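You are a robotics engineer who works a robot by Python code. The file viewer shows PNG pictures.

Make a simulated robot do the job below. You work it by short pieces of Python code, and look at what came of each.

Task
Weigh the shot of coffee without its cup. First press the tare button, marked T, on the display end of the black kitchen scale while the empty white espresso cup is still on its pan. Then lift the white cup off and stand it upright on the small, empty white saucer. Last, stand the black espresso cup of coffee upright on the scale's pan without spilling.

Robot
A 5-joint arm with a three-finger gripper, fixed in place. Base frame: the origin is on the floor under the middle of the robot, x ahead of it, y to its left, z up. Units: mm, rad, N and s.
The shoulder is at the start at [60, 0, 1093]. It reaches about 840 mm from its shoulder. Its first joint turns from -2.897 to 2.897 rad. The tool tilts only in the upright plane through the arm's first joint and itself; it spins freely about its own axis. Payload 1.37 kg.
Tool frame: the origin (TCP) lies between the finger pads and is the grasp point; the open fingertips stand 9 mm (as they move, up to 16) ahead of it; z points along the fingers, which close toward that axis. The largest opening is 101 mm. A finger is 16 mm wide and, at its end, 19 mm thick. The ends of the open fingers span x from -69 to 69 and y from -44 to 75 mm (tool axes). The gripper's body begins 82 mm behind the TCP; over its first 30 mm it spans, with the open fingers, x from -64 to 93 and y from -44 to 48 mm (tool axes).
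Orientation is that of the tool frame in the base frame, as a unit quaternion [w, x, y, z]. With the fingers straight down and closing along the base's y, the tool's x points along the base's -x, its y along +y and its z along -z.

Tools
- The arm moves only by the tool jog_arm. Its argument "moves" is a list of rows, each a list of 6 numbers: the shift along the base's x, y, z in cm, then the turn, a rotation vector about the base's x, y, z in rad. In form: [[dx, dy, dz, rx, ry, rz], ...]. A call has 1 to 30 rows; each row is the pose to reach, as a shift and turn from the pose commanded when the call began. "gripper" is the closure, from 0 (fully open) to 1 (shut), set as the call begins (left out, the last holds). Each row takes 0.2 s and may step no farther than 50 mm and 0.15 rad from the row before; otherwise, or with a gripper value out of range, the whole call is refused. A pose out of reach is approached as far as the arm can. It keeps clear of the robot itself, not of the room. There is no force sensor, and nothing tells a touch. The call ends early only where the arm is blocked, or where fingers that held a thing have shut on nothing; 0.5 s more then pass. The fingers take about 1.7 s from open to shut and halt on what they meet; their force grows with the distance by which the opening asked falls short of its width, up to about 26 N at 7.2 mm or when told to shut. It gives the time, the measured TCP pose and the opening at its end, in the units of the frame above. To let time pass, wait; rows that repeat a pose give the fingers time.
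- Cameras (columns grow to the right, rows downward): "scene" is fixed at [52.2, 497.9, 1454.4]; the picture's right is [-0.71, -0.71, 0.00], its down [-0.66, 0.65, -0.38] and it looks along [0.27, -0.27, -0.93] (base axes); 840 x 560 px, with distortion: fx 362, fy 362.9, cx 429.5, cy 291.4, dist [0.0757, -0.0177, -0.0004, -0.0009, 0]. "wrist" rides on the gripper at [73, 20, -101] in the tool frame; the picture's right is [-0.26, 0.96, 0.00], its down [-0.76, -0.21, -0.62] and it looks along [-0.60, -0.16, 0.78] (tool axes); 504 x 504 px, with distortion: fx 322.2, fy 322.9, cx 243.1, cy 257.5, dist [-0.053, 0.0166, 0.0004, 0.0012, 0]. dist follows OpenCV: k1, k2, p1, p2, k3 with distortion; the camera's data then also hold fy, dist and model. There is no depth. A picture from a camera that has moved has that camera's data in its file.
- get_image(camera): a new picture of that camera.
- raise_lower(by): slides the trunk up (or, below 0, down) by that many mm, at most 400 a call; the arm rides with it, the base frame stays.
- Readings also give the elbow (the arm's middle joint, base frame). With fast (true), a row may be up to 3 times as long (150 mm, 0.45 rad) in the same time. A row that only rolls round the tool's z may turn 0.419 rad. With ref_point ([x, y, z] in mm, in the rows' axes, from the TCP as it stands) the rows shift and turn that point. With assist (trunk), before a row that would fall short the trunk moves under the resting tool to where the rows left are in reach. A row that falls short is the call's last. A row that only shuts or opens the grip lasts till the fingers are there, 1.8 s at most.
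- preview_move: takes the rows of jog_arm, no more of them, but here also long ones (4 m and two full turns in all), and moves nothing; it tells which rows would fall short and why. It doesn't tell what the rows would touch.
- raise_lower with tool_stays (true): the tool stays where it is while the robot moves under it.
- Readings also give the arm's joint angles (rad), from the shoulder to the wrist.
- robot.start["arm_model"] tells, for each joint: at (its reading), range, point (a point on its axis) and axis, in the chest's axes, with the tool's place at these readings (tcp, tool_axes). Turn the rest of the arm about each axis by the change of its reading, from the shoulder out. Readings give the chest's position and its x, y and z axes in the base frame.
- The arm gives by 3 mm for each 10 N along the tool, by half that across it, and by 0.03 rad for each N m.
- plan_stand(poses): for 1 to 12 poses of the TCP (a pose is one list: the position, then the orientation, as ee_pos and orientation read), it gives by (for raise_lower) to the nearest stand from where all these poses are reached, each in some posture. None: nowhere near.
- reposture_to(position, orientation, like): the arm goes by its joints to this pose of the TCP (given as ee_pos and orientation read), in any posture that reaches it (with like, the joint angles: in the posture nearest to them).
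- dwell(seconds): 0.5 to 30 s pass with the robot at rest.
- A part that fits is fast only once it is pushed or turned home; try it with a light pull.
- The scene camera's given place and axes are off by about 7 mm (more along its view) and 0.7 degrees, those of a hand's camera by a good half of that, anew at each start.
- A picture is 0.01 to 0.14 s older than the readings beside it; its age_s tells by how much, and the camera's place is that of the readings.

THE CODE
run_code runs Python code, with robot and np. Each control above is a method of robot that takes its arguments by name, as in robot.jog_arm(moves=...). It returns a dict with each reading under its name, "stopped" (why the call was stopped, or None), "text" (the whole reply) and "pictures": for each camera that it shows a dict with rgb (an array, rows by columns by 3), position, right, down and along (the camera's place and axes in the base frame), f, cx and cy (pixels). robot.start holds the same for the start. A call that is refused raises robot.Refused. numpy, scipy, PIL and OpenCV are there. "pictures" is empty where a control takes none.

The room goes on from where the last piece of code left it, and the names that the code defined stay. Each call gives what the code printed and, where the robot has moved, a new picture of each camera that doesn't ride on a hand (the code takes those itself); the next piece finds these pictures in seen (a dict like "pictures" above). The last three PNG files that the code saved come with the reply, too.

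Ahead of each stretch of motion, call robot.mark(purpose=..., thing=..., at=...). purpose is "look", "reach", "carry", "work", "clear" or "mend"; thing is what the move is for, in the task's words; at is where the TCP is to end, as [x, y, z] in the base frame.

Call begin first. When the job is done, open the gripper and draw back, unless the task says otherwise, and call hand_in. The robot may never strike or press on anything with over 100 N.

Request:
begin()

```text
The code runs in /workdir/runs/start0.
clock: 0.0
ee_pos: [95.3, 333.7, 1201.3]
orientation: [0.001, 0.001, 1.0, -0.001]
opening: 98.6
joint angles: [-1.459, 0.098, 0.0, 1.571, 0.0, 1.471, 1.459]
elbow: [66.0, 67.3, 1425.9]
trunk travel left (down, up): [-492.0, 98.0]
chest position: [-1.9, 2.7, 1093.1]
chest axes: [[1.0, 0.0002, 0.001], [-0.0002, 1.0, -0.0014], [-0.001, 0.0014, 1.0]]
at 0 s; pictures: scene
```

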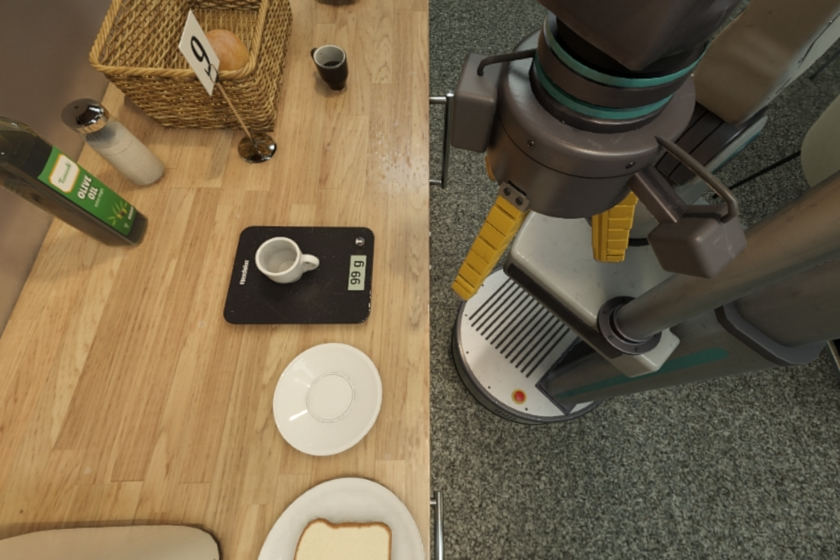

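```python
import pprint
s=robot.start
for k,v in s.items():
    if k!='pictures': print(k, v)
from PIL import Image
for k,p in s['pictures'].items():
    print(k,{a:b for a,b in p.items() if a!='rgb'})
w=robot.get_image(camera='wrist')
print(w['text'])
p=w['pictures']['wrist']
print({a:b for a,b in p.items() if a!='rgb'})
Image.fromarray(p['rgb']).resize((1008,1008),Image.LANCZOS).save('w0.png')
sc=s['pictures']['scene']
Image.fromarray(sc['rgb']).crop((200,200,430,470)).resize((920,1080),Image.LANCZOS).save('s0.png')
Image.fromarray(sc['rgb']).crop((220,0,430,180)).resize((1050,900),Image.LANCZOS).save('s1.png')
```

```text
stopped None
text clock: 0.0
ee_pos: [95.3, 333.7, 1201.3]
orientation: [0.001, 0.001, 1.0, -0.001]
opening: 98.6
joint angles: [-1.459, 0.098, 0.0, 1.571, 0.0, 1.471, 1.459]
elbow: [66.0, 67.3, 1425.9]
trunk travel left (down, up): [-492.0, 98.0]
chest position: [-1.9, 2.7, 1093.1]
chest axes: [[1.0, 0.0002, 0.001], [-0.0002, 1.0, -0.0014], [-0.001, 0.0014, 1.0]]
clock 0.0
ee_pos [95.3, 333.7, 1201.3]
orientation [0.001, 0.001, 1.0, -0.001]
opening 98.6
joint angles [-1.459, 0.098, 0.0, 1.571, 0.0, 1.471, 1.459]
elbow [66.0, 67.3, 1425.9]
trunk travel left (down, up) [-492.0, 98.0]
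chest position [-1.9, 2.7, 1093.1]
chest axes [[1.0, 0.0002, 0.001], [-0.0002, 1.0, -0.0014], [-0.001, 0.0014, 1.0]]
arm_model {'at': [-1.45927, 0.09861, 0.0, 1.5708, 0.0, 1.47166, 1.4591], 'range': [[-2.86234, 2.86234], [-1.46608, 2.05949], [0.0, 0.0], [0.03491, 2.56563], [0.0, 0.0], [-2.00713, 2.00713], [-3.00197, 3.00197]], 'point': [[61.0, -1.3, -156.3], [61.1, -1.6, 0.0], [62.3, 8.2, 100.9], [69.0, 65.6, 332.8], [78.8, 152.3, 359.4], [98.6, 329.4, 342.0], [98.5, 329.5, 272.0]], 'axis': [[-0.001, 0.0014, -1.0], [-0.9938, 0.1113, 0.0012], [0.0, 0.0, 0.0], [-0.9938, 0.1113, 0.0012], [0.0, 0.0, 0.0], [-0.9938, 0.1113, 0.0012], [-0.001, 0.0019, -1.0]], 'slides': [False, False, False, False, False, False, False], 'tcp': [98.4, 329.8, 107.1], 'tool_axes': [[-1.0, -0.0002, 0.001], [-0.0002, 1.0, 0.0019], [-0.001, 0.0019, -1.0]]}
scene {'position': array([  52.2,  497.9, 1454.4]), 'right': array([-0.7059, -0.7084,  0.    ]), 'down': array([-0.6561,  0.6538, -0.377 ]), 'along': array([ 0.2671, -0.2661, -0.9262]), 'f': 362.0, 'cx': 429.5, 'cy': 291.4, 'fy': 362.9, 'dist': array([ 0.0757, -0.0177, -0.0004, -0.0009,  0.    ]), 'model': 'radial', 'age_s': 0.12}
wrist {'position': array([  22.9,  353.4, 1299.9]), 'right': array([ 2.643e-01,  9.644e-01, -1.000e-04]), 'down': array([ 0.7547, -0.2068,  0.6226]), 'along': array([ 0.6004, -0.1646, -0.7825]), 'f': 322.2, 'cx': 243.1, 'cy': 257.5, 'fy': 322.9, 'dist': array([-0.053 ,  0.0166,  0.0004,  0.0012,  0.    ]), 'model': 'radial', 'age_s': 0.023}
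taken
{'position': array([  22.9,  353.4, 1299.9]), 'right': array([ 2.643e-01,  9.644e-01, -1.000e-04]), 'down': array([ 0.7547, -0.2068,  0.6226]), 'along': array([ 0.6004, -0.1646, -0.7825]), 'f': 322.2, 'cx': 243.1, 'cy': 257.5, 'fy': 322.9, 'dist': array([-0.053 ,  0.0166,  0.0004,  0.0012,  0.    ]), 'model': 'radial', 'age_s': 0.023}
at 0 s; pictures: w0.png, s0.png, s1.png
```

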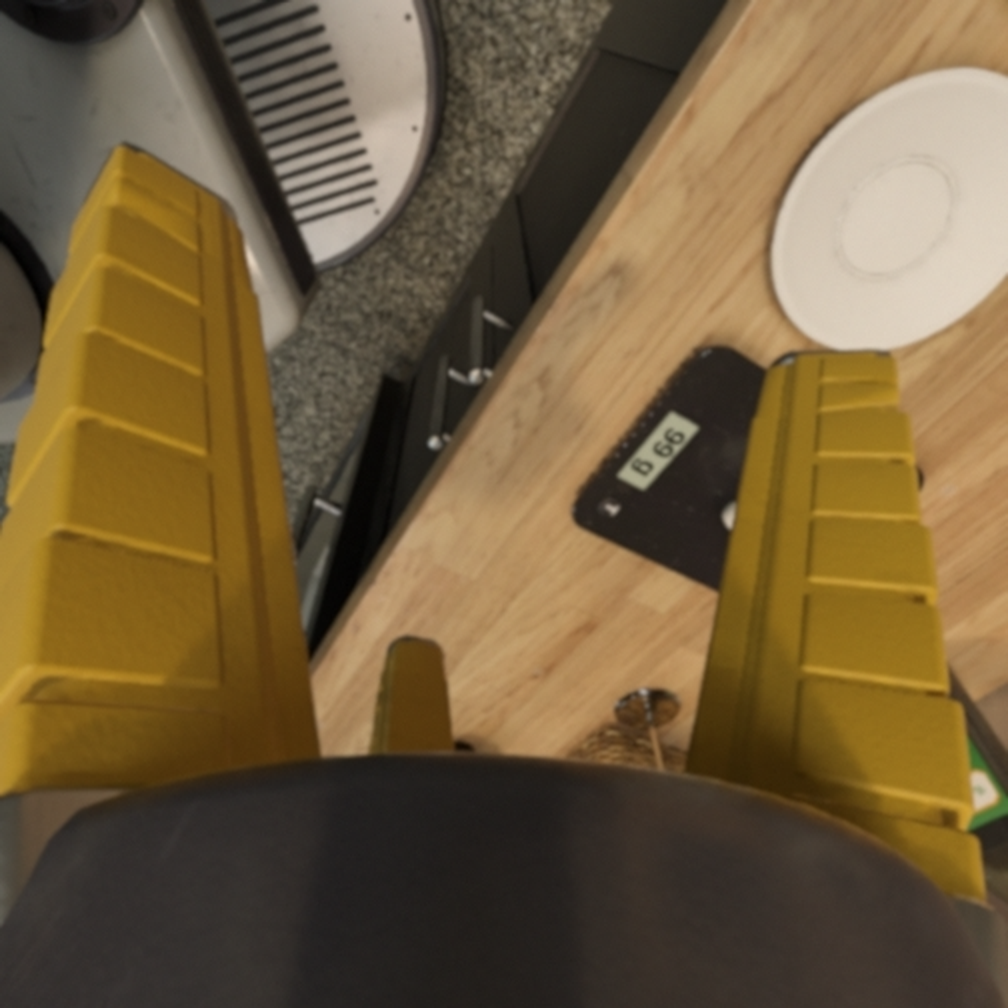

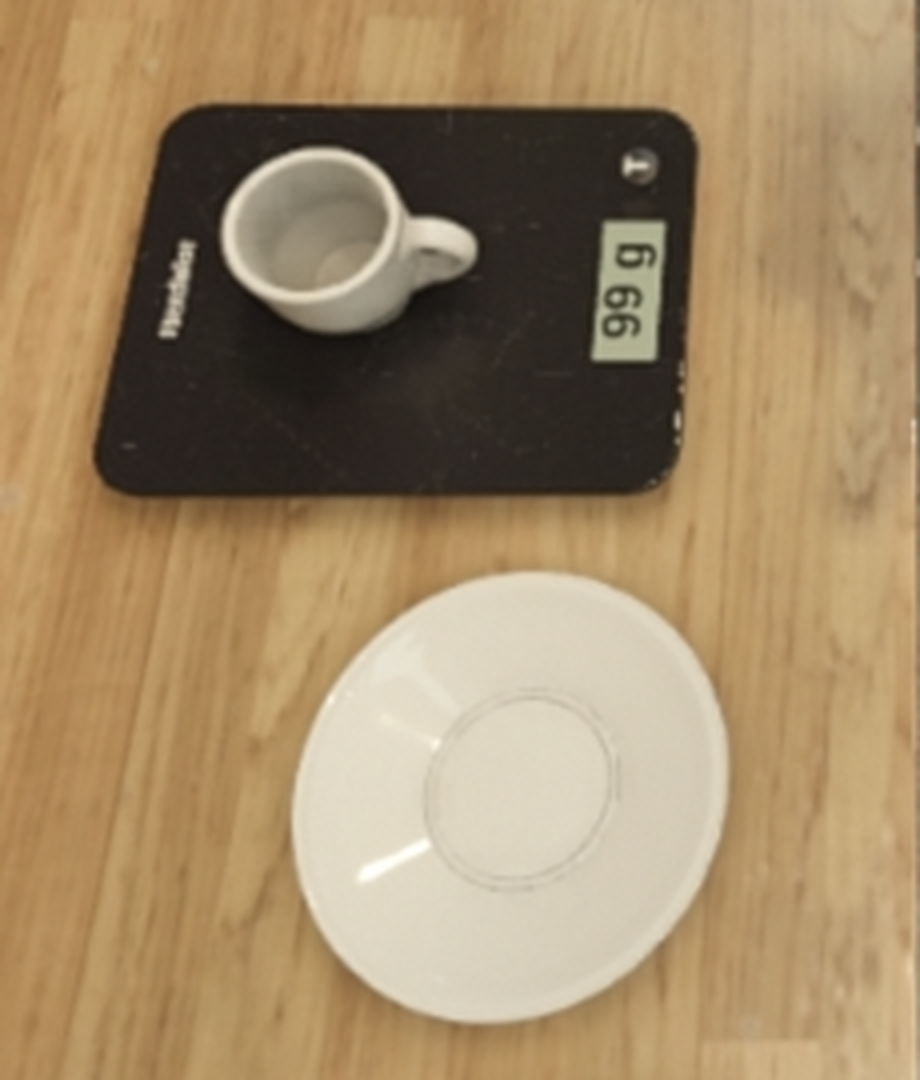

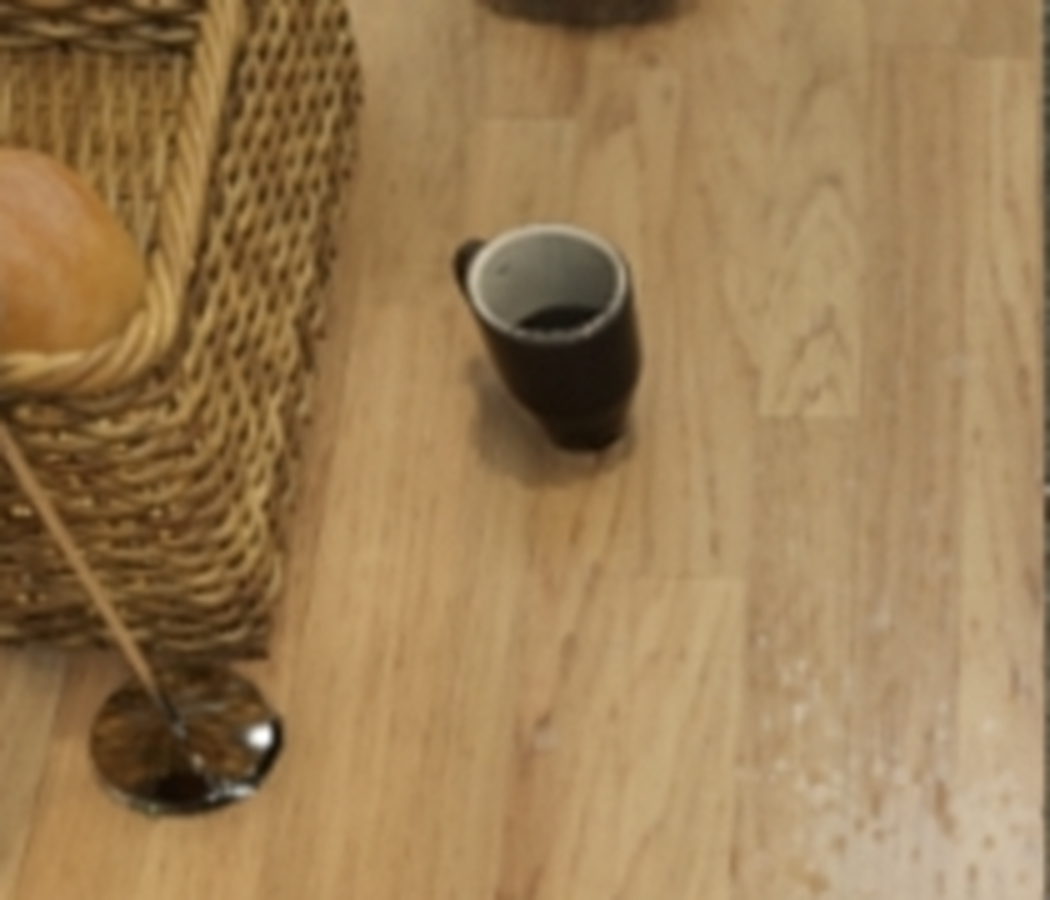

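```python
import cv2
from scipy.spatial.transform import Rotation as R
def K(p): return np.array([[p['f'],0,p['cx']],[0,p['fy'],p['cy']],[0,0,1.]])
def Rm(p): return np.array([p['right'],p['down'],p['along']],float)
def ray(p,u,v):
    x,y=cv2.undistortPoints(np.array([[[u,v]]],float),K(p),np.array(p['dist'],float))[0,0]
    d=Rm(p).T@np.array([x,y,1]); return np.array(p['position'],float),d/np.linalg.norm(d)
def onz(p,u,v,z):
    o,d=ray(p,u,v); return o+d*(z-o[2])/d[2]
def proj(p,X):
    X=np.atleast_2d(np.array(X,float)); c=(X-p['position'])@Rm(p).T
    return cv2.projectPoints(c,np.zeros(3),np.zeros(3),K(p),np.array(p['dist'],float))[0][:,0]
def tri(*obs):
    A=np.zeros((3,3));b=np.zeros(3);rs=[]
    for p,u,v in obs:
        o,d=ray(p,u,v);M=np.eye(3)-np.outer(d,d);A+=M;b+=M@o;rs.append((o,M))
    X=np.linalg.solve(A,b);return X.round(1),[round(float(np.linalg.norm(M@(X-o))),1) for o,M in rs]
def crop(p,box,k,name,pts=None):
    im=Image.fromarray(p['rgb']).crop(box).resize(((box[2]-box[0])*k,(box[3]-box[1])*k),Image.BICUBIC)
    a=np.array(im)
    if pts is not None:
        for u,v in pts:
            cv2.circle(a,(int(round((u+.5-box[0])*k-.5)),int(round((v+.5-box[1])*k-.5))),2,(255,0,0),-1)
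    Image.fromarray(a).save(name)
def uv(box,k,x,y): return (box[0]+(x+.5)/k-.5, box[1]+(y+.5)/k-.5)
W0=p;S0=sc
S=lambda x,y:uv((200,200),4,x,y); Wc=lambda x,y:uv((0,0),2,x,y)
for n,a,b in [('T',S(639,165),Wc(609,509)),('d1',S(603,221),Wc(642,491)),('d2',S(666,221),Wc(617,475)),('d3',S(657,360),Wc(671,410)),('d4',S(591,360),Wc(699,425)),('saucer',S(520,790),Wc(896,217)),('stand',uv((220,0),5,186,738),Wc(647,708))]:
    print(n,tri((S0,*a),(W0,*b)))
crop(W0,(270,160,400,310),7,'w0.png')
crop(S0,(330,215,390,305),12,'s0.png')
crop(S0,(430,0,840,330),3,'s1.png')
```

```text
T (array([365.6, 360.3, 888.5]), [7.0, 7.0])
d1 (array([356.7, 388.9, 885.9]), [7.1, 7.1])
d2 (array([334.4, 371. , 889.6]), [8.3, 8.3])
d3 (array([285. , 417. , 894.5]), [8.6, 8.6])
d4 (array([305. , 436.2, 891.9]), [9.0, 9.0])
saucer (array([188.6, 562.8, 894.9]), [10.0, 10.0])
stand (array([687.6, 359.6, 863. ]), [7.2, 7.2])
at 0 s; pictures: w0.png, s0.png, s1.png
```

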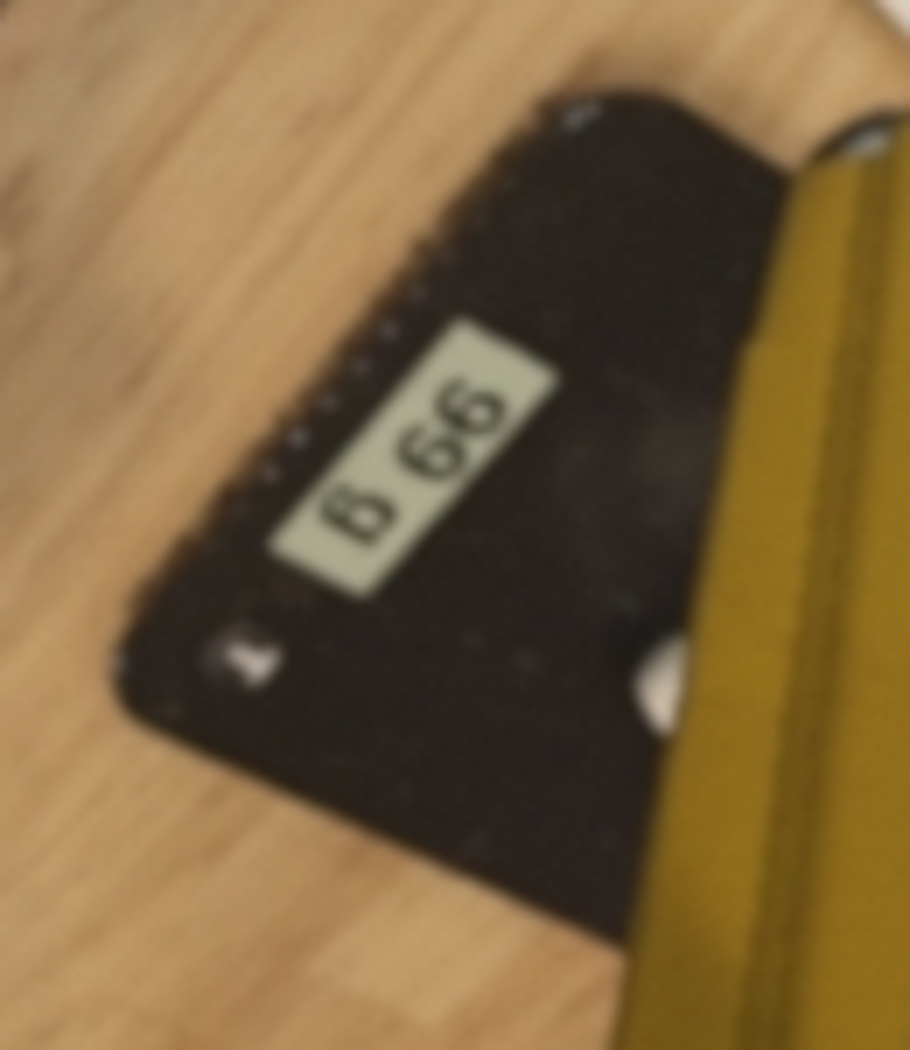

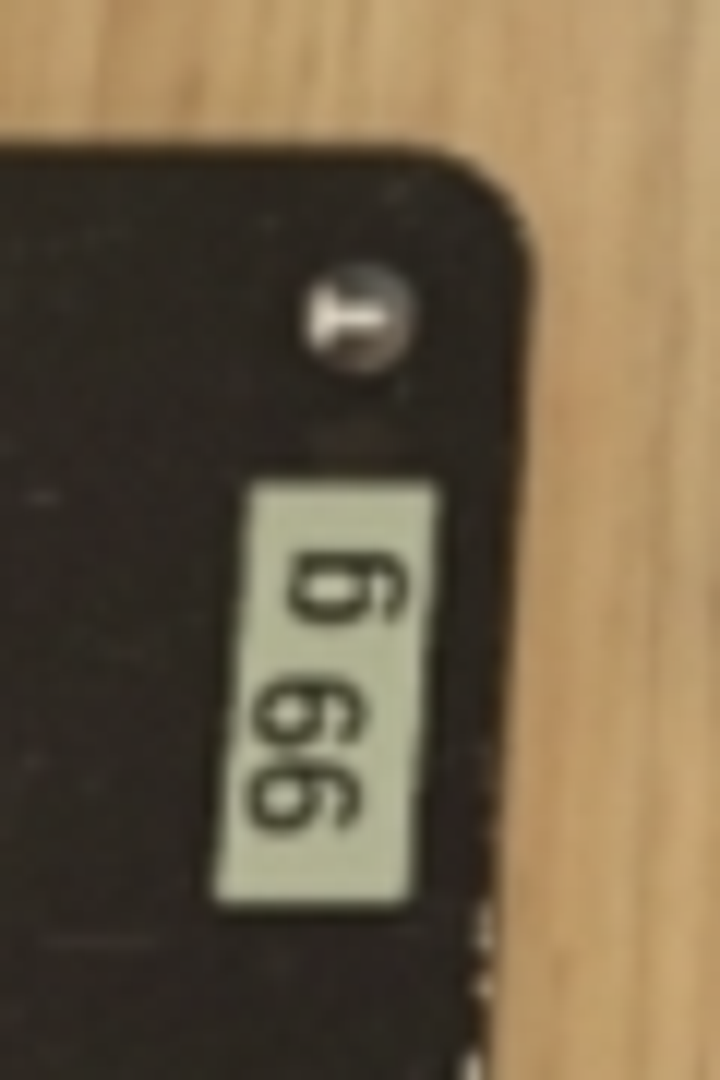

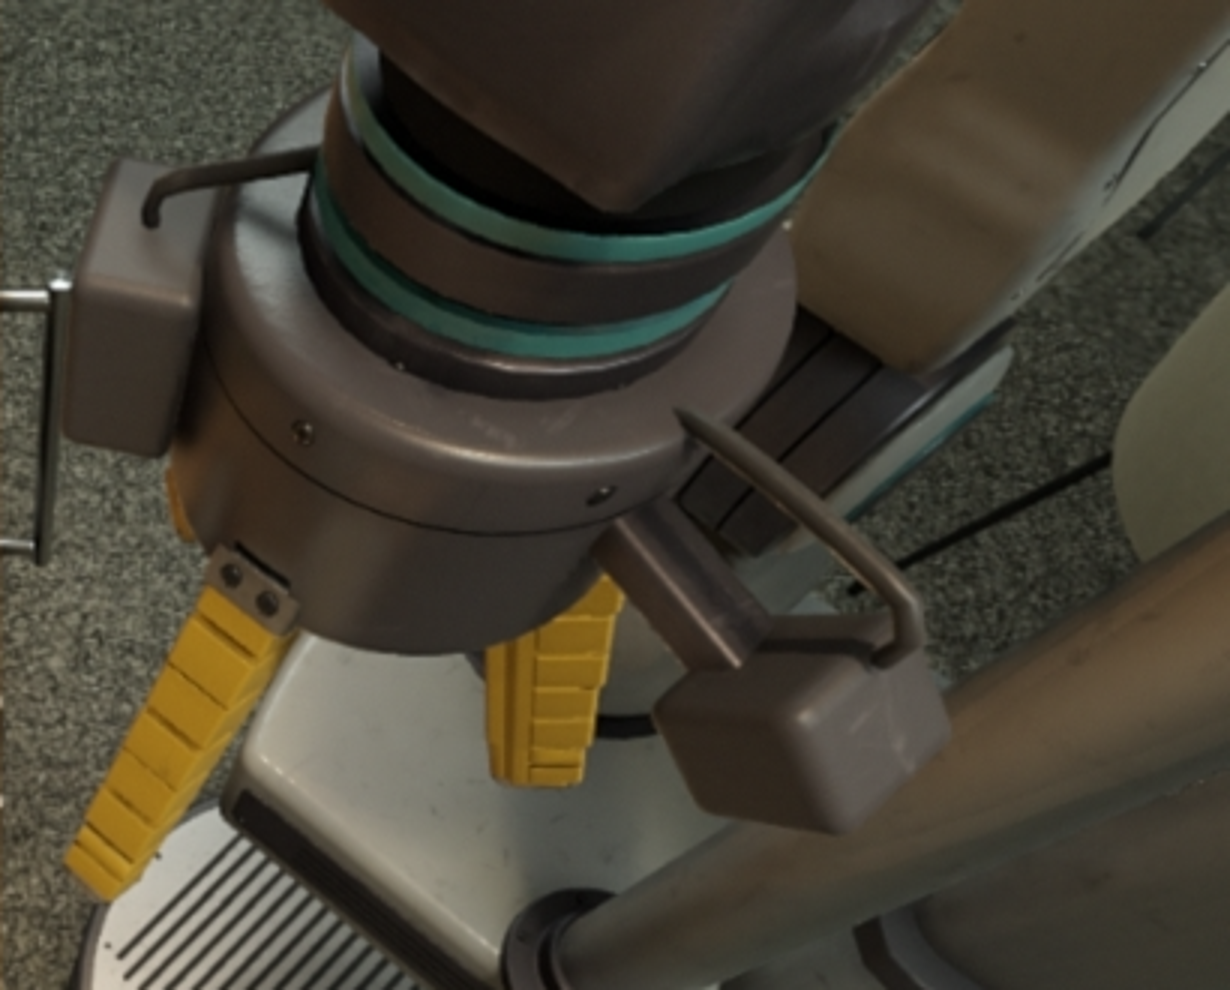

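```python
for z in (870,885,900):
    print(z,'black base',onz(S0,*uv((220,0),5,585,425),z).round(),'black rim',onz(S0,*uv((220,0),5,548,282),z+65).round(),
     'white rim',onz(S0,*S(311,226),z+70).round(),'saucer',onz(S0,*S(520,790),z+5).round(),'stand',onz(S0,257,148,z).round(),'edge',onz(S0,429,100,z).round(),onz(S0,429,500,z).round())
def quat(Rb):
    q=Rb.as_quat(); return [q[3],q[0],q[1],q[2]]
R0=R.from_quat([0,1,0,0])
Rz=lambda d:R.from_euler('z',d,degrees=True)
print(robot.preview_move(moves=[[23.5,-1.4,-17,0,0,-0.7],[23.5,-1.4,-30,0,0,-0.7]])['text'])
for P in ([330,320,900],[400,480,940],[188,563,930],[188,563,1000],[650,180,930],[680,180,930]):
    print(P,robot.plan_stand(poses=[P+quat(Rz(-40)*R0)])['text'])
```

```text
870 black base [710. 129. 870.] black rim [706. 131. 935.] white rim [412. 478. 940.] saucer [204. 562. 875.] stand [686. 356. 870.] edge [538.  16. 870.] [  0. 551. 870.]
885 black base [693. 139. 885.] black rim [688. 142. 950.] white rim [401. 478. 955.] saucer [200. 561. 890.] stand [670. 360. 885.] edge [525.  28. 885.] [  2. 549. 885.]
900 black base [677. 148. 900.] black rim [669. 152. 965.] white rim [391. 479. 970.] saucer [196. 559. 905.] stand [653. 364. 900.] edge [513.  40. 900.] [  3. 548. 900.]
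every row is in reach
[330, 320, 900] by: 0.0
[400, 480, 940] by: None
[188, 563, 930] by: None
[188, 563, 1000] by: None
[650, 180, 930] by: None
[680, 180, 930] by: None
at 0 s; pictures: scene
```

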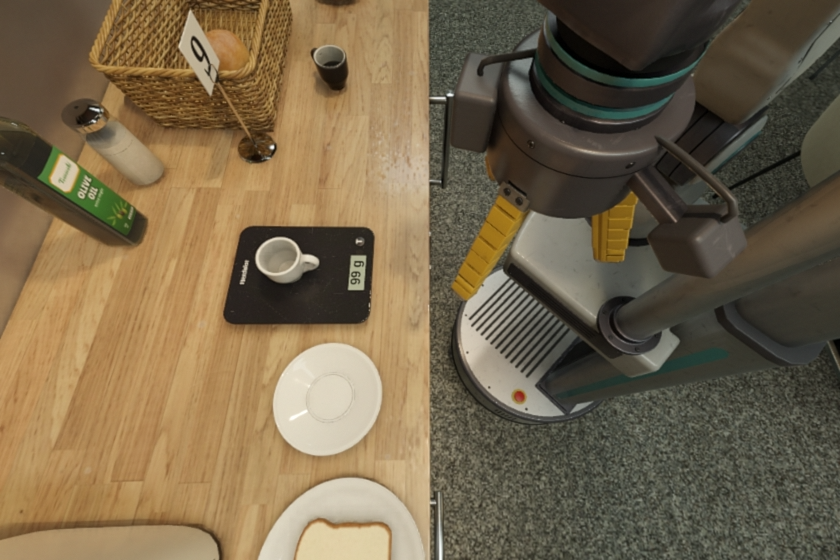

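```python
AX=np.array([59.2,1.2])
def az(P): return np.arctan2(P[1]-AX[1],P[0]-AX[0])
def ori(P,tilt,roll):
    # roll=0: tool +y (single finger) points radially outward/up ; roll: turn about the tool axis, seen from above ccw ; tilt: fingers point outward
    a=az(P)
    return R.from_euler('z',a)*R.from_euler('y',-tilt,degrees=True)*Rz(roll-90)*R0
cmdP=np.array(s['ee_pos']);q=s['orientation'];cmdR=R.from_quat([q[1],q[2],q[3],q[0]])
def row(P,Rb): return list((np.array(P)-cmdP)/10)+list((Rb*cmdR.inv()).as_rotvec())
for P in ([400,480,930],[400,480,1000],[195,560,915],[690,140,920],[690,140,1000]):
    for t in (0,5,10,15,20,25,30):
        r=robot.preview_move(moves=[row(P,ori(P,t,0))])
        print(P,t,robot.plan_stand(poses=[P+quat(ori(P,t,0))])['text'],'|',r['text'][:200].replace('\n',' '))
```

```text
[400, 480, 930] 0 by: None | every row is in reach
[400, 480, 930] 5 by: 0.0 | every row is in reach
[400, 480, 930] 10 by: 0.0 | every row is in reach
[400, 480, 930] 15 by: 0.0 | every row is in reach
[400, 480, 930] 20 by: 0.0 | every row is in reach
[400, 480, 930] 25 by: 0.0 | every row is in reach
[400, 480, 930] 30 by: 0.0 | every row is in reach
[400, 480, 1000] 0 by: None | every row is in reach
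[400, 480, 1000] 5 by: None | every row is in reach
[400, 480, 1000] 10 by: 0.0 | every row is in reach
[400, 480, 1000] 15 by: 0.0 | every row is in reach
[400, 480, 1000] 20 by: 0.0 | every row is in reach
[400, 480, 1000] 25 by: 0.0 | every row is in reach
[400, 480, 1000] 30 by: 0.0 | every row is in reach
[195, 560, 915] 0 by: None | every row is in reach
[195, 560, 915] 5 by: 0.0 | every row is in reach
[195, 560, 915] 10 by: 0.0 | every row is in reach
[195, 560, 915] 15 by: 0.0 | every row is in reach
[195, 560, 915] 20 by: 0.0 | every row is in reach
[195, 560, 915] 25 by: 0.0 | every row is in reach
[195, 560, 915] 30 by: 0.0 | every row is in reach
[690, 140, 920] 0 by: None | would fall short: row 1 (row 1: the arm is stretched; short by 61.0 mm and 0.122 rad; no clear posture reaches the last pose from here; it does with the tool turned by [0.122, -0.506, 0.0] rad about t
[690, 140, 920] 5 by: None | would fall short: row 1 (row 1: the arm is stretched; short by 31.0 mm and 0.07 rad; no clear posture reaches the last pose from here; it does with the tool turned by [0.122, -0.506, 0.0] rad about th
[690, 140, 920] 10 by: None | every row is in reach
[690, 140, 920] 15 by: None | every row is in reach
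[690, 140, 920] 20 by: 0.0 | every row is in reach
[690, 140, 920] 25 by: 0.0 | every row is in reach
[690, 140, 920] 30 by: 0.0 | every row is in reach
[690, 140, 1000] 0 by: None | would fall short: row 1 (row 1: the arm is stretched; short by 79.0 mm and 0.175 rad; no clear posture reaches the last pose from here; it does with the tool turned by [0.122, -0.506, 0.0] rad about t
[690, 140, 1000] 5 by: None | would fall short: row 1 (row 1: the arm is stretched; short by 52.0 mm and 0.122 rad; no clear posture reaches the last pose from here; it does with the tool turned by [0.122, -0.506, 0.0] rad about t
[690, 140, 1000] 10 by: None | would fall short: row 1 (row 1: the arm is stretched; short by 21.0 mm and 0.035 rad; no clear posture reaches the last pose from here; it does with the tool turned by [0.052, -0.262, 0.0] rad about t
[690, 140, 1000] 15 by: None | every row is in reach
[690, 140, 1000] 20 by: None | every row is in reach
[690, 140, 1000] 25 by: 0.0 | every row is in reach
[690, 140, 1000] 30 by: 0.0 | every row is in reach
at 0 s; pictures: scene
```

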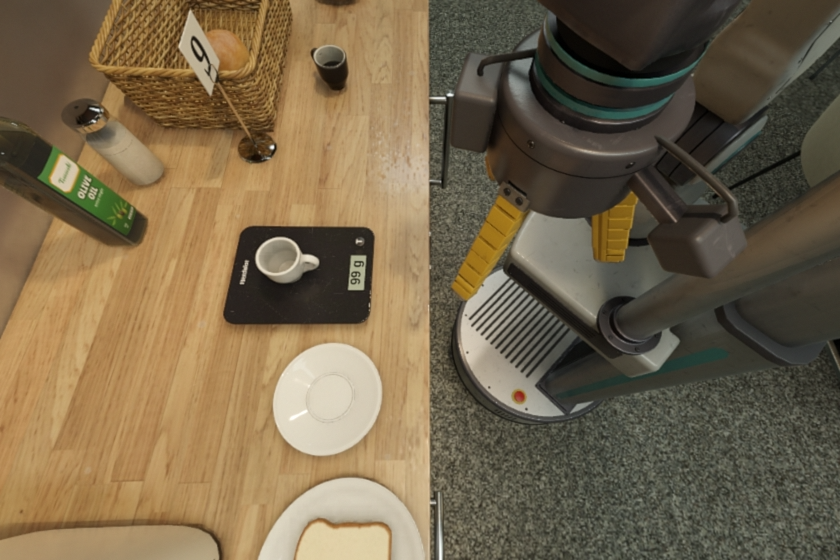

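```python
def meas(r):
    q=r['orientation']; return np.array(r['ee_pos']),R.from_quat([q[1],q[2],q[3],q[0]])
cmdR=R0
def run(poses,gripper=None,dry=False):
    global cmdP,cmdR,last
    rows=[row(P,Rb) for P,Rb in poses]
    pp,pr=cmdP,cmdR;ms=ma=0
    for P,Rb in poses:
        ms=max(ms,np.linalg.norm(P-pp));ma=max(ma,(Rb*pr.inv()).magnitude());pp,pr=P,Rb
    print('rows',len(rows),'max step',round(ms,1),round(ma,3))
    if dry:
        print(robot.preview_move(moves=rows)['text']);return
    r=robot.jog_arm(moves=rows) if gripper is None else robot.jog_arm(moves=rows,gripper=gripper)
    cmdP,cmdR=np.array(poses[-1][0],float),poses[-1][1];last=r
    P,Rb=meas(r);print(r['text']);print('err',(P-cmdP).round(1),(Rb*cmdR.inv()).as_rotvec().round(4))
    return r
ease=lambda t:(1-np.cos(np.pi*t))/2
def line(P,Rb,n):
    P=np.array(P,float);rv=(Rb*cmdR.inv()).as_rotvec()
    return [(cmdP+(P-cmdP)*ease(i/n),R.from_rotvec(rv*ease(i/n))*cmdR) for i in range(1,n+1)]
def wrist(name='w.png'):
    p=robot.get_image(camera='wrist')['pictures']['wrist'];p['tcp']=meas(last)
    Image.fromarray(p['rgb']).resize((1008,1008),Image.BICUBIC).save(name);return p
W0['tcp']=meas(s)
RB=Rz(-36)*R0
robot.mark(purpose='reach',thing='tare button',at=[330,312,905])
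run(line([328,312,1040],RB,10))
W1=wrist()
```

```text
rows 10 max step 43.9 0.097
clock: 3.1
ee_pos: [329.9, 309.3, 1039.0]
orientation: [0.0, 0.307, 0.952, -0.001]
opening: 98.6
joint angles: [-0.852, 0.421, 0.0, 1.721, 0.0, 1.002, 1.475]
elbow: [175.2, 125.7, 1388.5]
joints allow a turn about the tool's z of: [1.396, -4.363]
trunk travel left (down, up): [-492.0, 98.0]
chest position: [-2.1, 1.4, 1094.3]
chest axes: [[1.0, 0.0, 0.0004], [0.0, 1.0, -0.0015], [-0.0004, 0.0015, 1.0]]
err [ 1.9 -2.7 -1. ] [-0.0019  0.0006  0.0044]
at 3 s; pictures: scene, w.png
```

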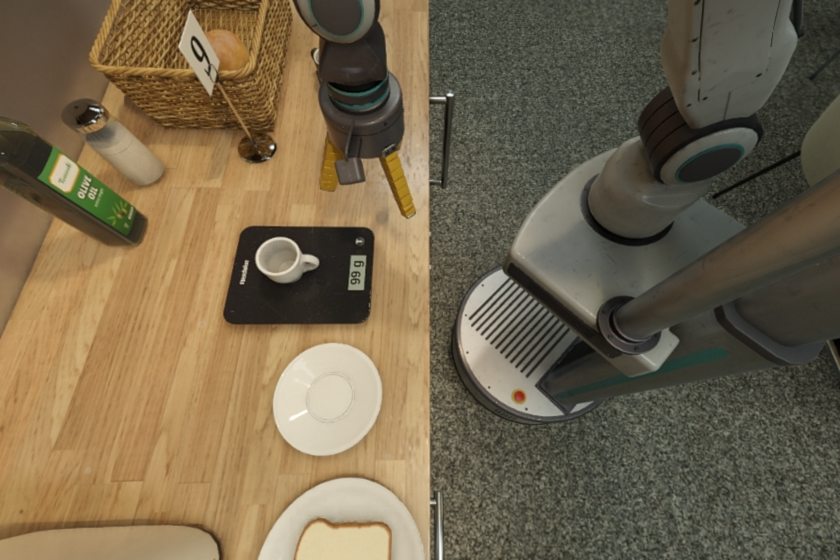

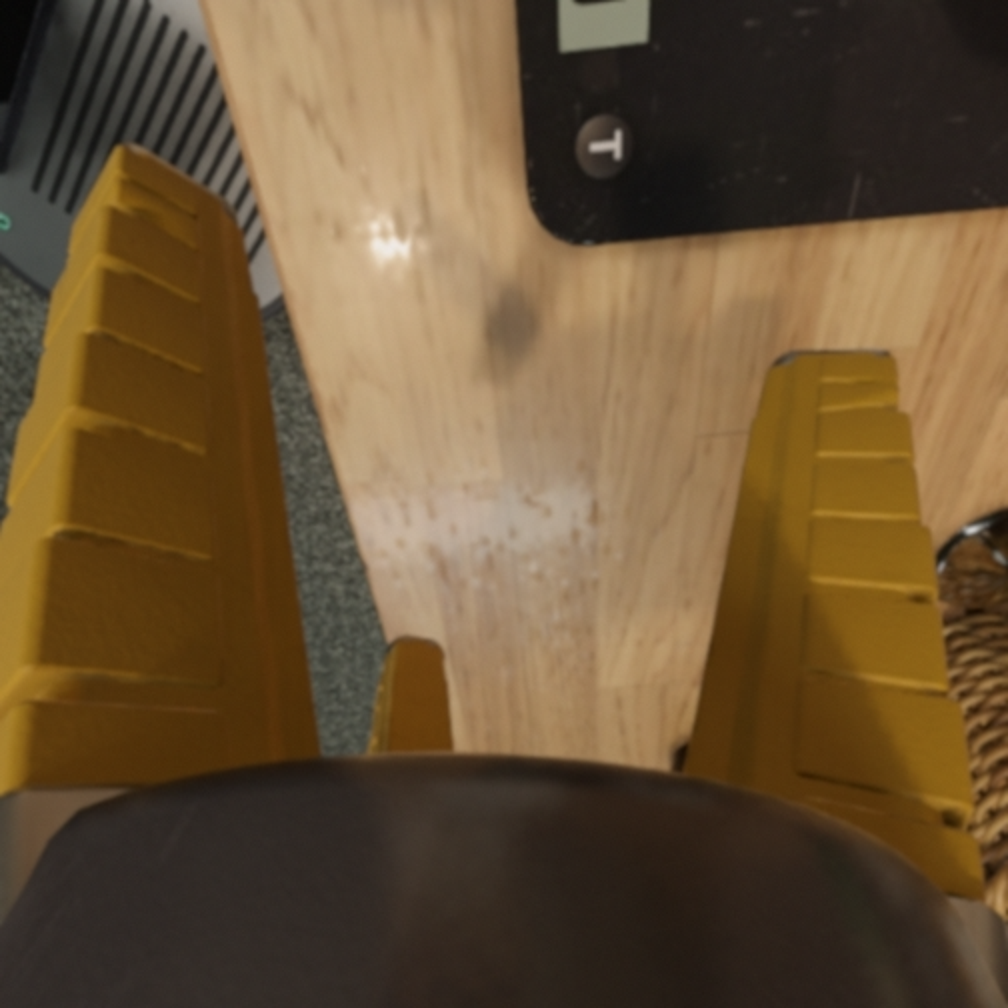

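```python
S1=seen['scene']
A=lambda x,y:uv((270,160),7,x,y); B=lambda x,y:uv((330,215),12,x,y)
obs={'T':[(W0,*A(243,657)),(W1,*Wc(605,146)),(S0,*B(358,316))],
'd1':[(W0,*A(365,600)),(W1,*Wc(649,42)),(S0,*B(249,484))],
'd2':[(W0,*A(266,546)),(W1,*Wc(560,53)),(S0,*B(440,484))]}
for n,o in obs.items(): print(n,tri(*o[:2]),tri(*o[1:]),tri(*o))
crop(W1,(360,150,480,270),8,'w0.png')
P,Rb=W1['tcp']
pts=[P+Rb.apply(Rz(a).apply(v)) for a in (0,120,240) for v in ([8,56,9],[-8,56,9],[8,75,3],[-8,75,3])]
crop(S1,(305,120,430,230),8,'s0.png',proj(S1,pts))
crop(W1,(0,0,504,504),2,'w0.png',proj(W1,pts))
P,Rb=W0['tcp']
pts=[P+Rb.apply(Rz(a).apply(v)) for a in (0,120,240) for v in ([8,56,9],[-8,56,9],[8,75,3],[-8,75,3])]
crop(S0,(440,170,650,320),6,'s1.png',proj(S0,pts))
print(Rb.inv().apply(W0['position']-P), W1['tcp'][1].inv().apply(W1['position']-W1['tcp'][0]))
```

```text
T (array([330. , 365. , 921.2]), [1.3, 1.3]) (array([322.7, 371.4, 969.8]), [5.6, 5.6]) (array([334. , 365.7, 928.9]), [8.2, 5.7, 13.3])
d1 (array([320.5, 391.3, 923. ]), [0.9, 0.9]) (array([319. , 393.8, 957.9]), [6.9, 6.9]) (array([325.2, 392. , 929.2]), [7.8, 5.7, 13.0])
d2 (array([303.7, 373.7, 919.8]), [1.2, 1.2]) (array([302.5, 378.1, 961.1]), [5.1, 5.1]) (array([307.6, 374.3, 928.7]), [8.6, 4.8, 12.8])
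[ 72.24167427  19.35797463 -98.78369965] [ 72.9028968   20.72429234 -99.78437426]
at 3 s; pictures: s0.png, w0.png, s1.png
```

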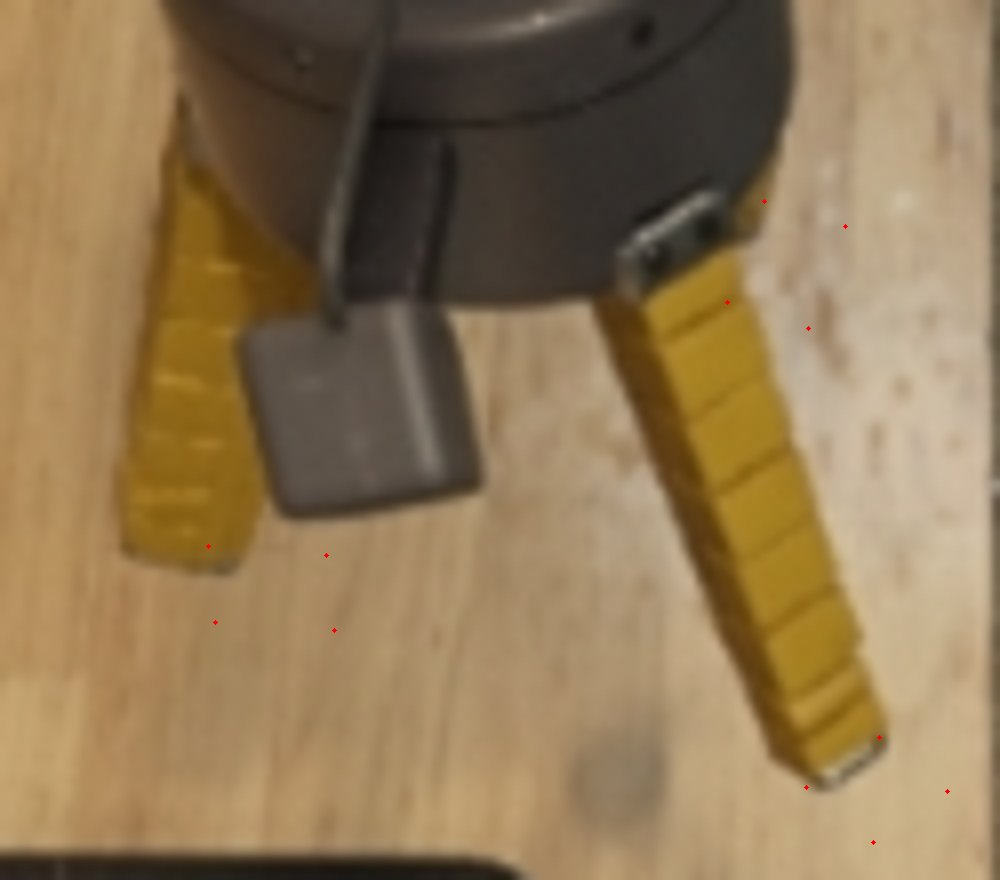

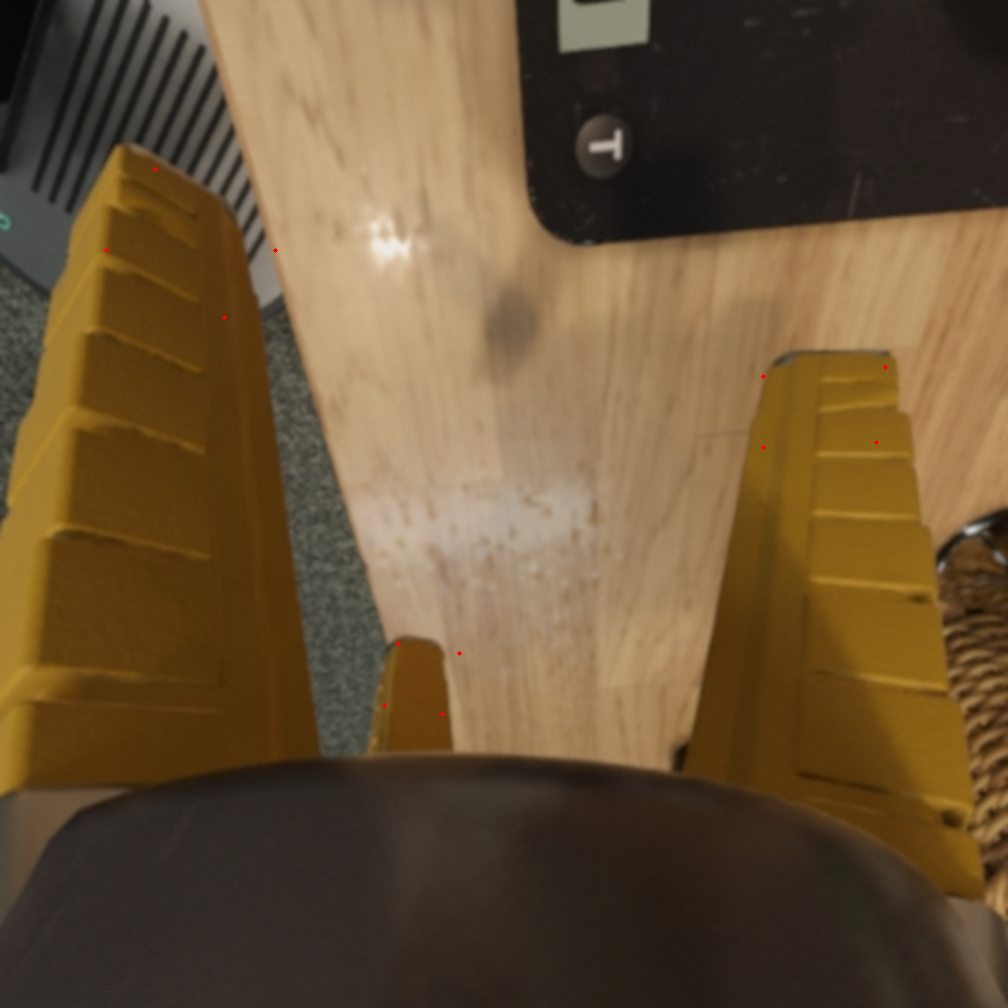

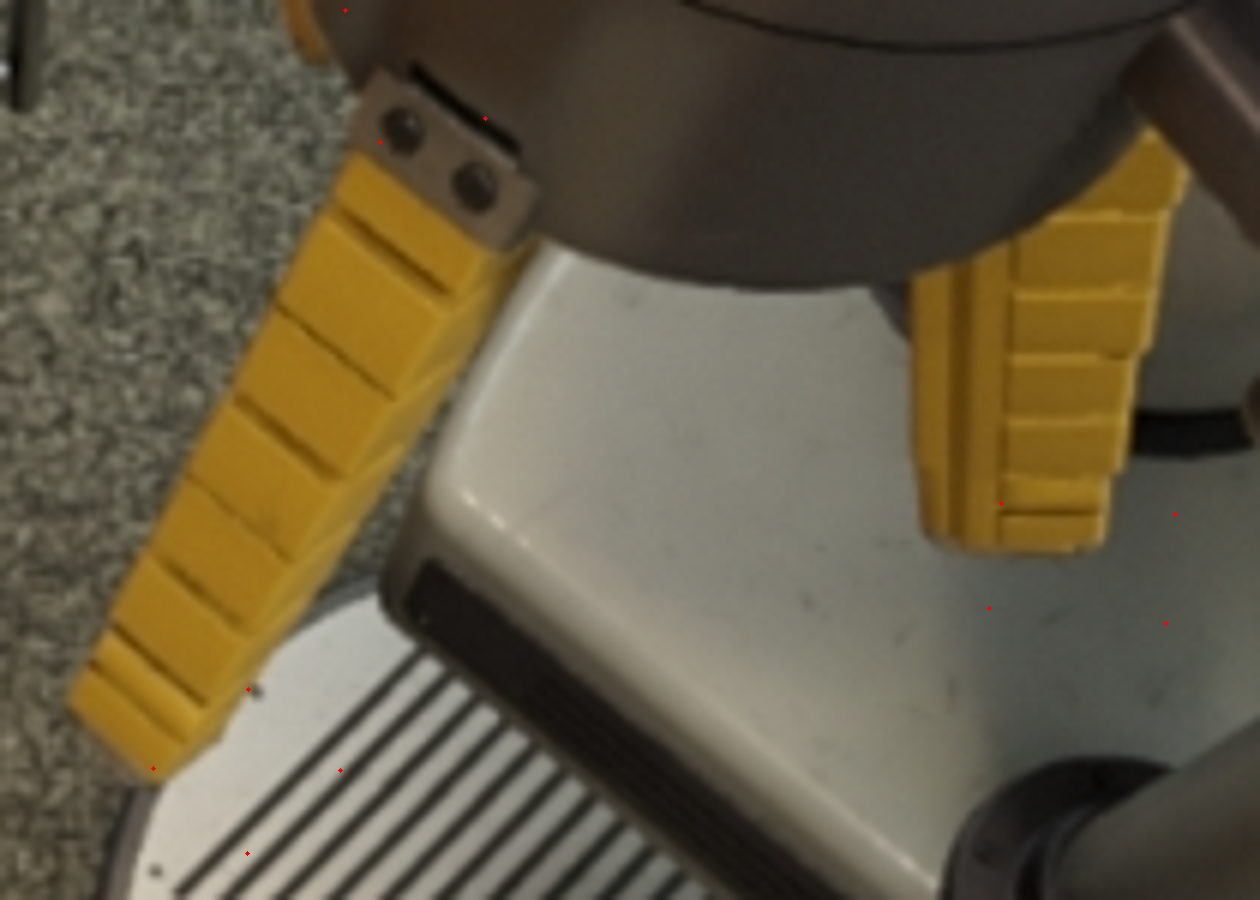

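```python
from scipy.optimize import least_squares
def adj(p,d):
    q=dict(p);M=Rm(p);U,_,Vt=np.linalg.svd(M);M=U@Vt
    q['position']=np.array(p['position'],float)+M.T@d[:3]
    M2=R.from_rotvec(d[3:6]).as_matrix().T@M
    q['right'],q['down'],q['along']=M2;return q
isw=lambda p:p['rgb'].shape[1]==504
C0=lambda x,y:uv((440,170),6,x,y);C1=lambda x,y:uv((305,120),8,x,y)
# (picture, tcp pose, finger angle, side, outer, pixel, sigma)
fobs=[(S0,W0['tcp'],0,-1,1,C0(66,708),1.2),(S0,W0['tcp'],0,1,1,C0(155,787),1.2),(S0,W0['tcp'],240,-1,0,C0(925,548),1.2),(S0,W0['tcp'],240,-1,1,C0(1105,554),1.2),
(S1,W1['tcp'],0,1,1,C1(122,557),.8),(S1,W1['tcp'],0,1,0,C1(240,574),.8),(S1,W1['tcp'],240,-1,1,C1(818,792),.8),(S1,W1['tcp'],240,1,1,C1(890,745),.8),
(W1,W1['tcp'],0,1,0,Wc(778,353),3),(W1,W1['tcp'],0,1,1,Wc(894,350),3),(W1,W1['tcp'],240,-1,1,Wc(121,140),3),(W1,W1['tcp'],240,-1,0,Wc(234,206),3),(W1,W1['tcp'],120,-1,0,Wc(390,636),3),(W1,W1['tcp'],120,1,0,Wc(444,641),3)]
sig={}
def BA():
    names=list(obs);ws=[]
    for n in names:
        for p,_,_ in obs[n]:
            if isw(p) and not any(p is w for w in ws): ws.append(p)
    idx={id(w):i for i,w in enumerate(ws)}
    X0=np.concatenate([np.zeros(12),[7,56,9,75,3],[900,920],np.zeros(6*len(ws))]+[onz(*[o for o in obs[n] if isw(o[0])][-1],910) for n in names])
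    o0=19+6*len(ws)
    def f(x):
        cams={}
        def cam(p):
            if id(p) not in cams: cams[id(p)]=adj(p,x[6:12]+x[19+6*idx[id(p)]:25+6*idx[id(p)]]) if isw(p) else adj(p,x[:6])
            return cams[id(p)]
        r=[x[:3]/[5,5,8],x[3:6]/.01,x[6:9]/[3,3,4],x[9:12]/.006,(x[12:17]-[7,56,9,75,3])/[1,2,.7,.7,2],x[19:o0]/np.tile([.5,.5,.5,.0015,.0015,.0015],len(ws))]
        for p,(P,Rb),a,sd,ou,px,sg in fobs:
            v=[sd*x[12],x[15] if ou else x[13],x[16] if ou else x[14]]
            r.append((proj(cam(p),P+Rb.apply(Rz(a).apply(v)))[0]-px)/sg)
        for i,n in enumerate(names):
            X=x[o0+3*i:o0+3*i+3]
            for p,u,v in obs[n]: r.append((proj(cam(p),X)[0]-(u,v))/sig.get(n,.5))
            if n[0]=='c': r.append([(X[2]-x[17])/.2])
            if n[0]=='d': r.append([(X[2]-x[18])/.3])
        return np.concatenate(r)
    sol=least_squares(f,X0,x_scale='jac',loss='soft_l1',f_scale=2);x=sol.x
    sd=np.sqrt(np.diag(np.linalg.inv(sol.jac.T@sol.jac)))
    print('cost',round(sol.cost,1),len(sol.fun)-len(x));print('scene',x[:3].round(1),x[3:6].round(4),'wrist',x[6:9].round(1),x[9:12].round(4),'finger',x[12:17].round(1),'counter,scale',x[17:19].round(1),sd[17:19].round(1))
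    out={n:x[o0+3*i:o0+3*i+3] for i,n in enumerate(names)}
    for i,n in enumerate(names):
        if n[0]!='c':print(n,out[n].round(1),sd[o0+3*i:o0+3*i+3].round(1))
    return x,out
x,pts3=BA()
cal=lambda p:adj(p,x[6:12] if isw(p) else x[:6])
def ortho(p,z,x0,x1,y0,y1,res=1.):
    xs=np.arange(x0,x1,res);ys=np.arange(y1,y0,-res);XX,YY=np.meshgrid(xs,ys)
    Pn=np.c_[XX.ravel(),YY.ravel(),np.full(XX.size,z)]
    c=(Pn-p['position'])@Rm(p).T
    a=c[:,0]/c[:,2];b=c[:,1]/c[:,2];r2=a*a+b*b;k1,k2,p1,p2,_=p['dist'];g=1+k1*r2+k2*r2*r2
    u=p['f']*(a*g+2*p1*a*b+p2*(r2+2*a*a))+p['cx'];v=p['fy']*(b*g+p1*(r2+2*b*b)+2*p2*a*b)+p['cy']
    u[(c[:,2]<1)|(r2>3)]=-10
    return cv2.remap(p['rgb'],u.reshape(XX.shape).astype('f4'),v.reshape(XX.shape).astype('f4'),cv2.INTER_CUBIC)
for n,p in (('o0',S0),('o1',W0),('o2',W1)):
    Image.fromarray(ortho(cal(p),900,150,650,100,500,.5)).save(n+'.png')
```

```text
Traceback (most recent call last):
  File "code7", line 45, in <module>
    x,pts3=BA()
           ~~^^
  File "code7", line 39, in BA
    sd=np.sqrt(np.diag(np.linalg.inv(sol.jac.T@sol.jac)))
                       ~~~~~~~~~~~~~^^^^^^^^^^^^^^^^^^^
numpy.linalg.LinAlgError: Singular matrix
at 3 s; pictures: none, as the robot has not moved
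```

```python
def BA():
    names=list(obs);ws=[]
    for n in names:
        for p,_,_ in obs[n]:
            if isw(p) and not any(p is w for w in ws): ws.append(p)
    idx={id(w):i for i,w in enumerate(ws)}
    X0=np.concatenate([np.zeros(12),[7,56,9,75,3],[900,920],np.zeros(6*len(ws))]+[onz(*[o for o in obs[n] if isw(o[0])][-1],910) for n in names])
    o0=19+6*len(ws)
    def f(x):
        cams={}
        def cam(p):
            if id(p) not in cams: cams[id(p)]=adj(p,x[6:12]+x[19+6*idx[id(p)]:25+6*idx[id(p)]]) if isw(p) else adj(p,x[:6])
            return cams[id(p)]
        r=[x[:3]/[5,5,8],x[3:6]/.01,x[6:9]/[3,3,4],x[9:12]/.006,(x[12:19]-[7,56,9,75,3,900,920])/[1,2,.7,.7,2,100,100],x[19:o0]/np.tile([.5,.5,.5,.0015,.0015,.0015],len(ws))]
        for p,(P,Rb),a,sd,ou,px,sg in fobs:
            v=[sd*x[12],x[15] if ou else x[13],x[16] if ou else x[14]]
            r.append((proj(cam(p),P+Rb.apply(Rz(a).apply(v)))[0]-px)/sg)
        for i,n in enumerate(names):
            X=x[o0+3*i:o0+3*i+3]
            for p,u,v in obs[n]: r.append((proj(cam(p),X)[0]-(u,v))/sig.get(n,.5))
            if n[0]=='c': r.append([(X[2]-x[17])/.2])
            if n[0]=='d': r.append([(X[2]-x[18])/.3])
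        return np.concatenate(r)
    sol=least_squares(f,X0,x_scale='jac');sol=least_squares(f,sol.x,x_scale='jac',loss='soft_l1',f_scale=2,max_nfev=15);x=sol.x
    sd=np.sqrt(np.diag(np.linalg.inv(sol.jac.T@sol.jac)))
    print('cost',round(sol.cost,1),len(sol.fun)-len(x));print('scene',x[:3].round(1),x[3:6].round(4),'wrist',x[6:9].round(1),x[9:12].round(4),'finger',x[12:17].round(1),'counter,scale',x[17:19].round(1),sd[17:19].round(1))
    out={n:x[o0+3*i:o0+3*i+3] for i,n in enumerate(names)}
    for i,n in enumerate(names):
        if n[0]!='c':print(n,out[n].round(1),sd[o0+3*i:o0+3*i+3].round(1))
    return x,out
x,pts3=BA()
cal=lambda p:adj(p,x[6:12] if isw(p) else x[:6])
def ortho(p,z,x0,x1,y0,y1,res=1.):
    xs=np.arange(x0,x1,res);ys=np.arange(y1,y0,-res);XX,YY=np.meshgrid(xs,ys)
    Pn=np.c_[XX.ravel(),YY.ravel(),np.full(XX.size,z)]
    c=(Pn-p['position'])@Rm(p).T
    a=c[:,0]/c[:,2];b=c[:,1]/c[:,2];r2=a*a+b*b;k1,k2,p1,p2,_=p['dist'];g=1+k1*r2+k2*r2*r2
    u=p['f']*(a*g+2*p1*a*b+p2*(r2+2*a*a))+p['cx'];v=p['fy']*(b*g+p1*(r2+2*b*b)+2*p2*a*b)+p['cy']
    u[(c[:,2]<1)|(r2>3)]=-10
    return cv2.remap(p['rgb'],u.reshape(XX.shape).astype('f4'),v.reshape(XX.shape).astype('f4'),cv2.INTER_CUBIC)
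for n,p in (('o0',S0),('o1',W0),('o2',W1)):
    Image.fromarray(ortho(cal(p),900,150,650,100,500,.5)).save(n+'.png')
```

```text
cost 15.3 39
scene [8.2 7.2 0.1] [-0.0034  0.0071 -0.0009] wrist [1.9 3.3 1.4] [-0.0046 -0.0013 -0.0006] finger [ 7.2 59.5  9.2 76.7  1.5] counter,scale [900.  925.2] [100.    2.2]
T [333.1 363.8 926.8] [1.  0.8 2.6]
d1 [324.6 389.7 925.3] [0.9 0.9 2.2]
d2 [307.3 372.3 925.2] [0.8 0.9 2.2]
at 3 s; pictures: o0.png, o1.png, o2.png
```

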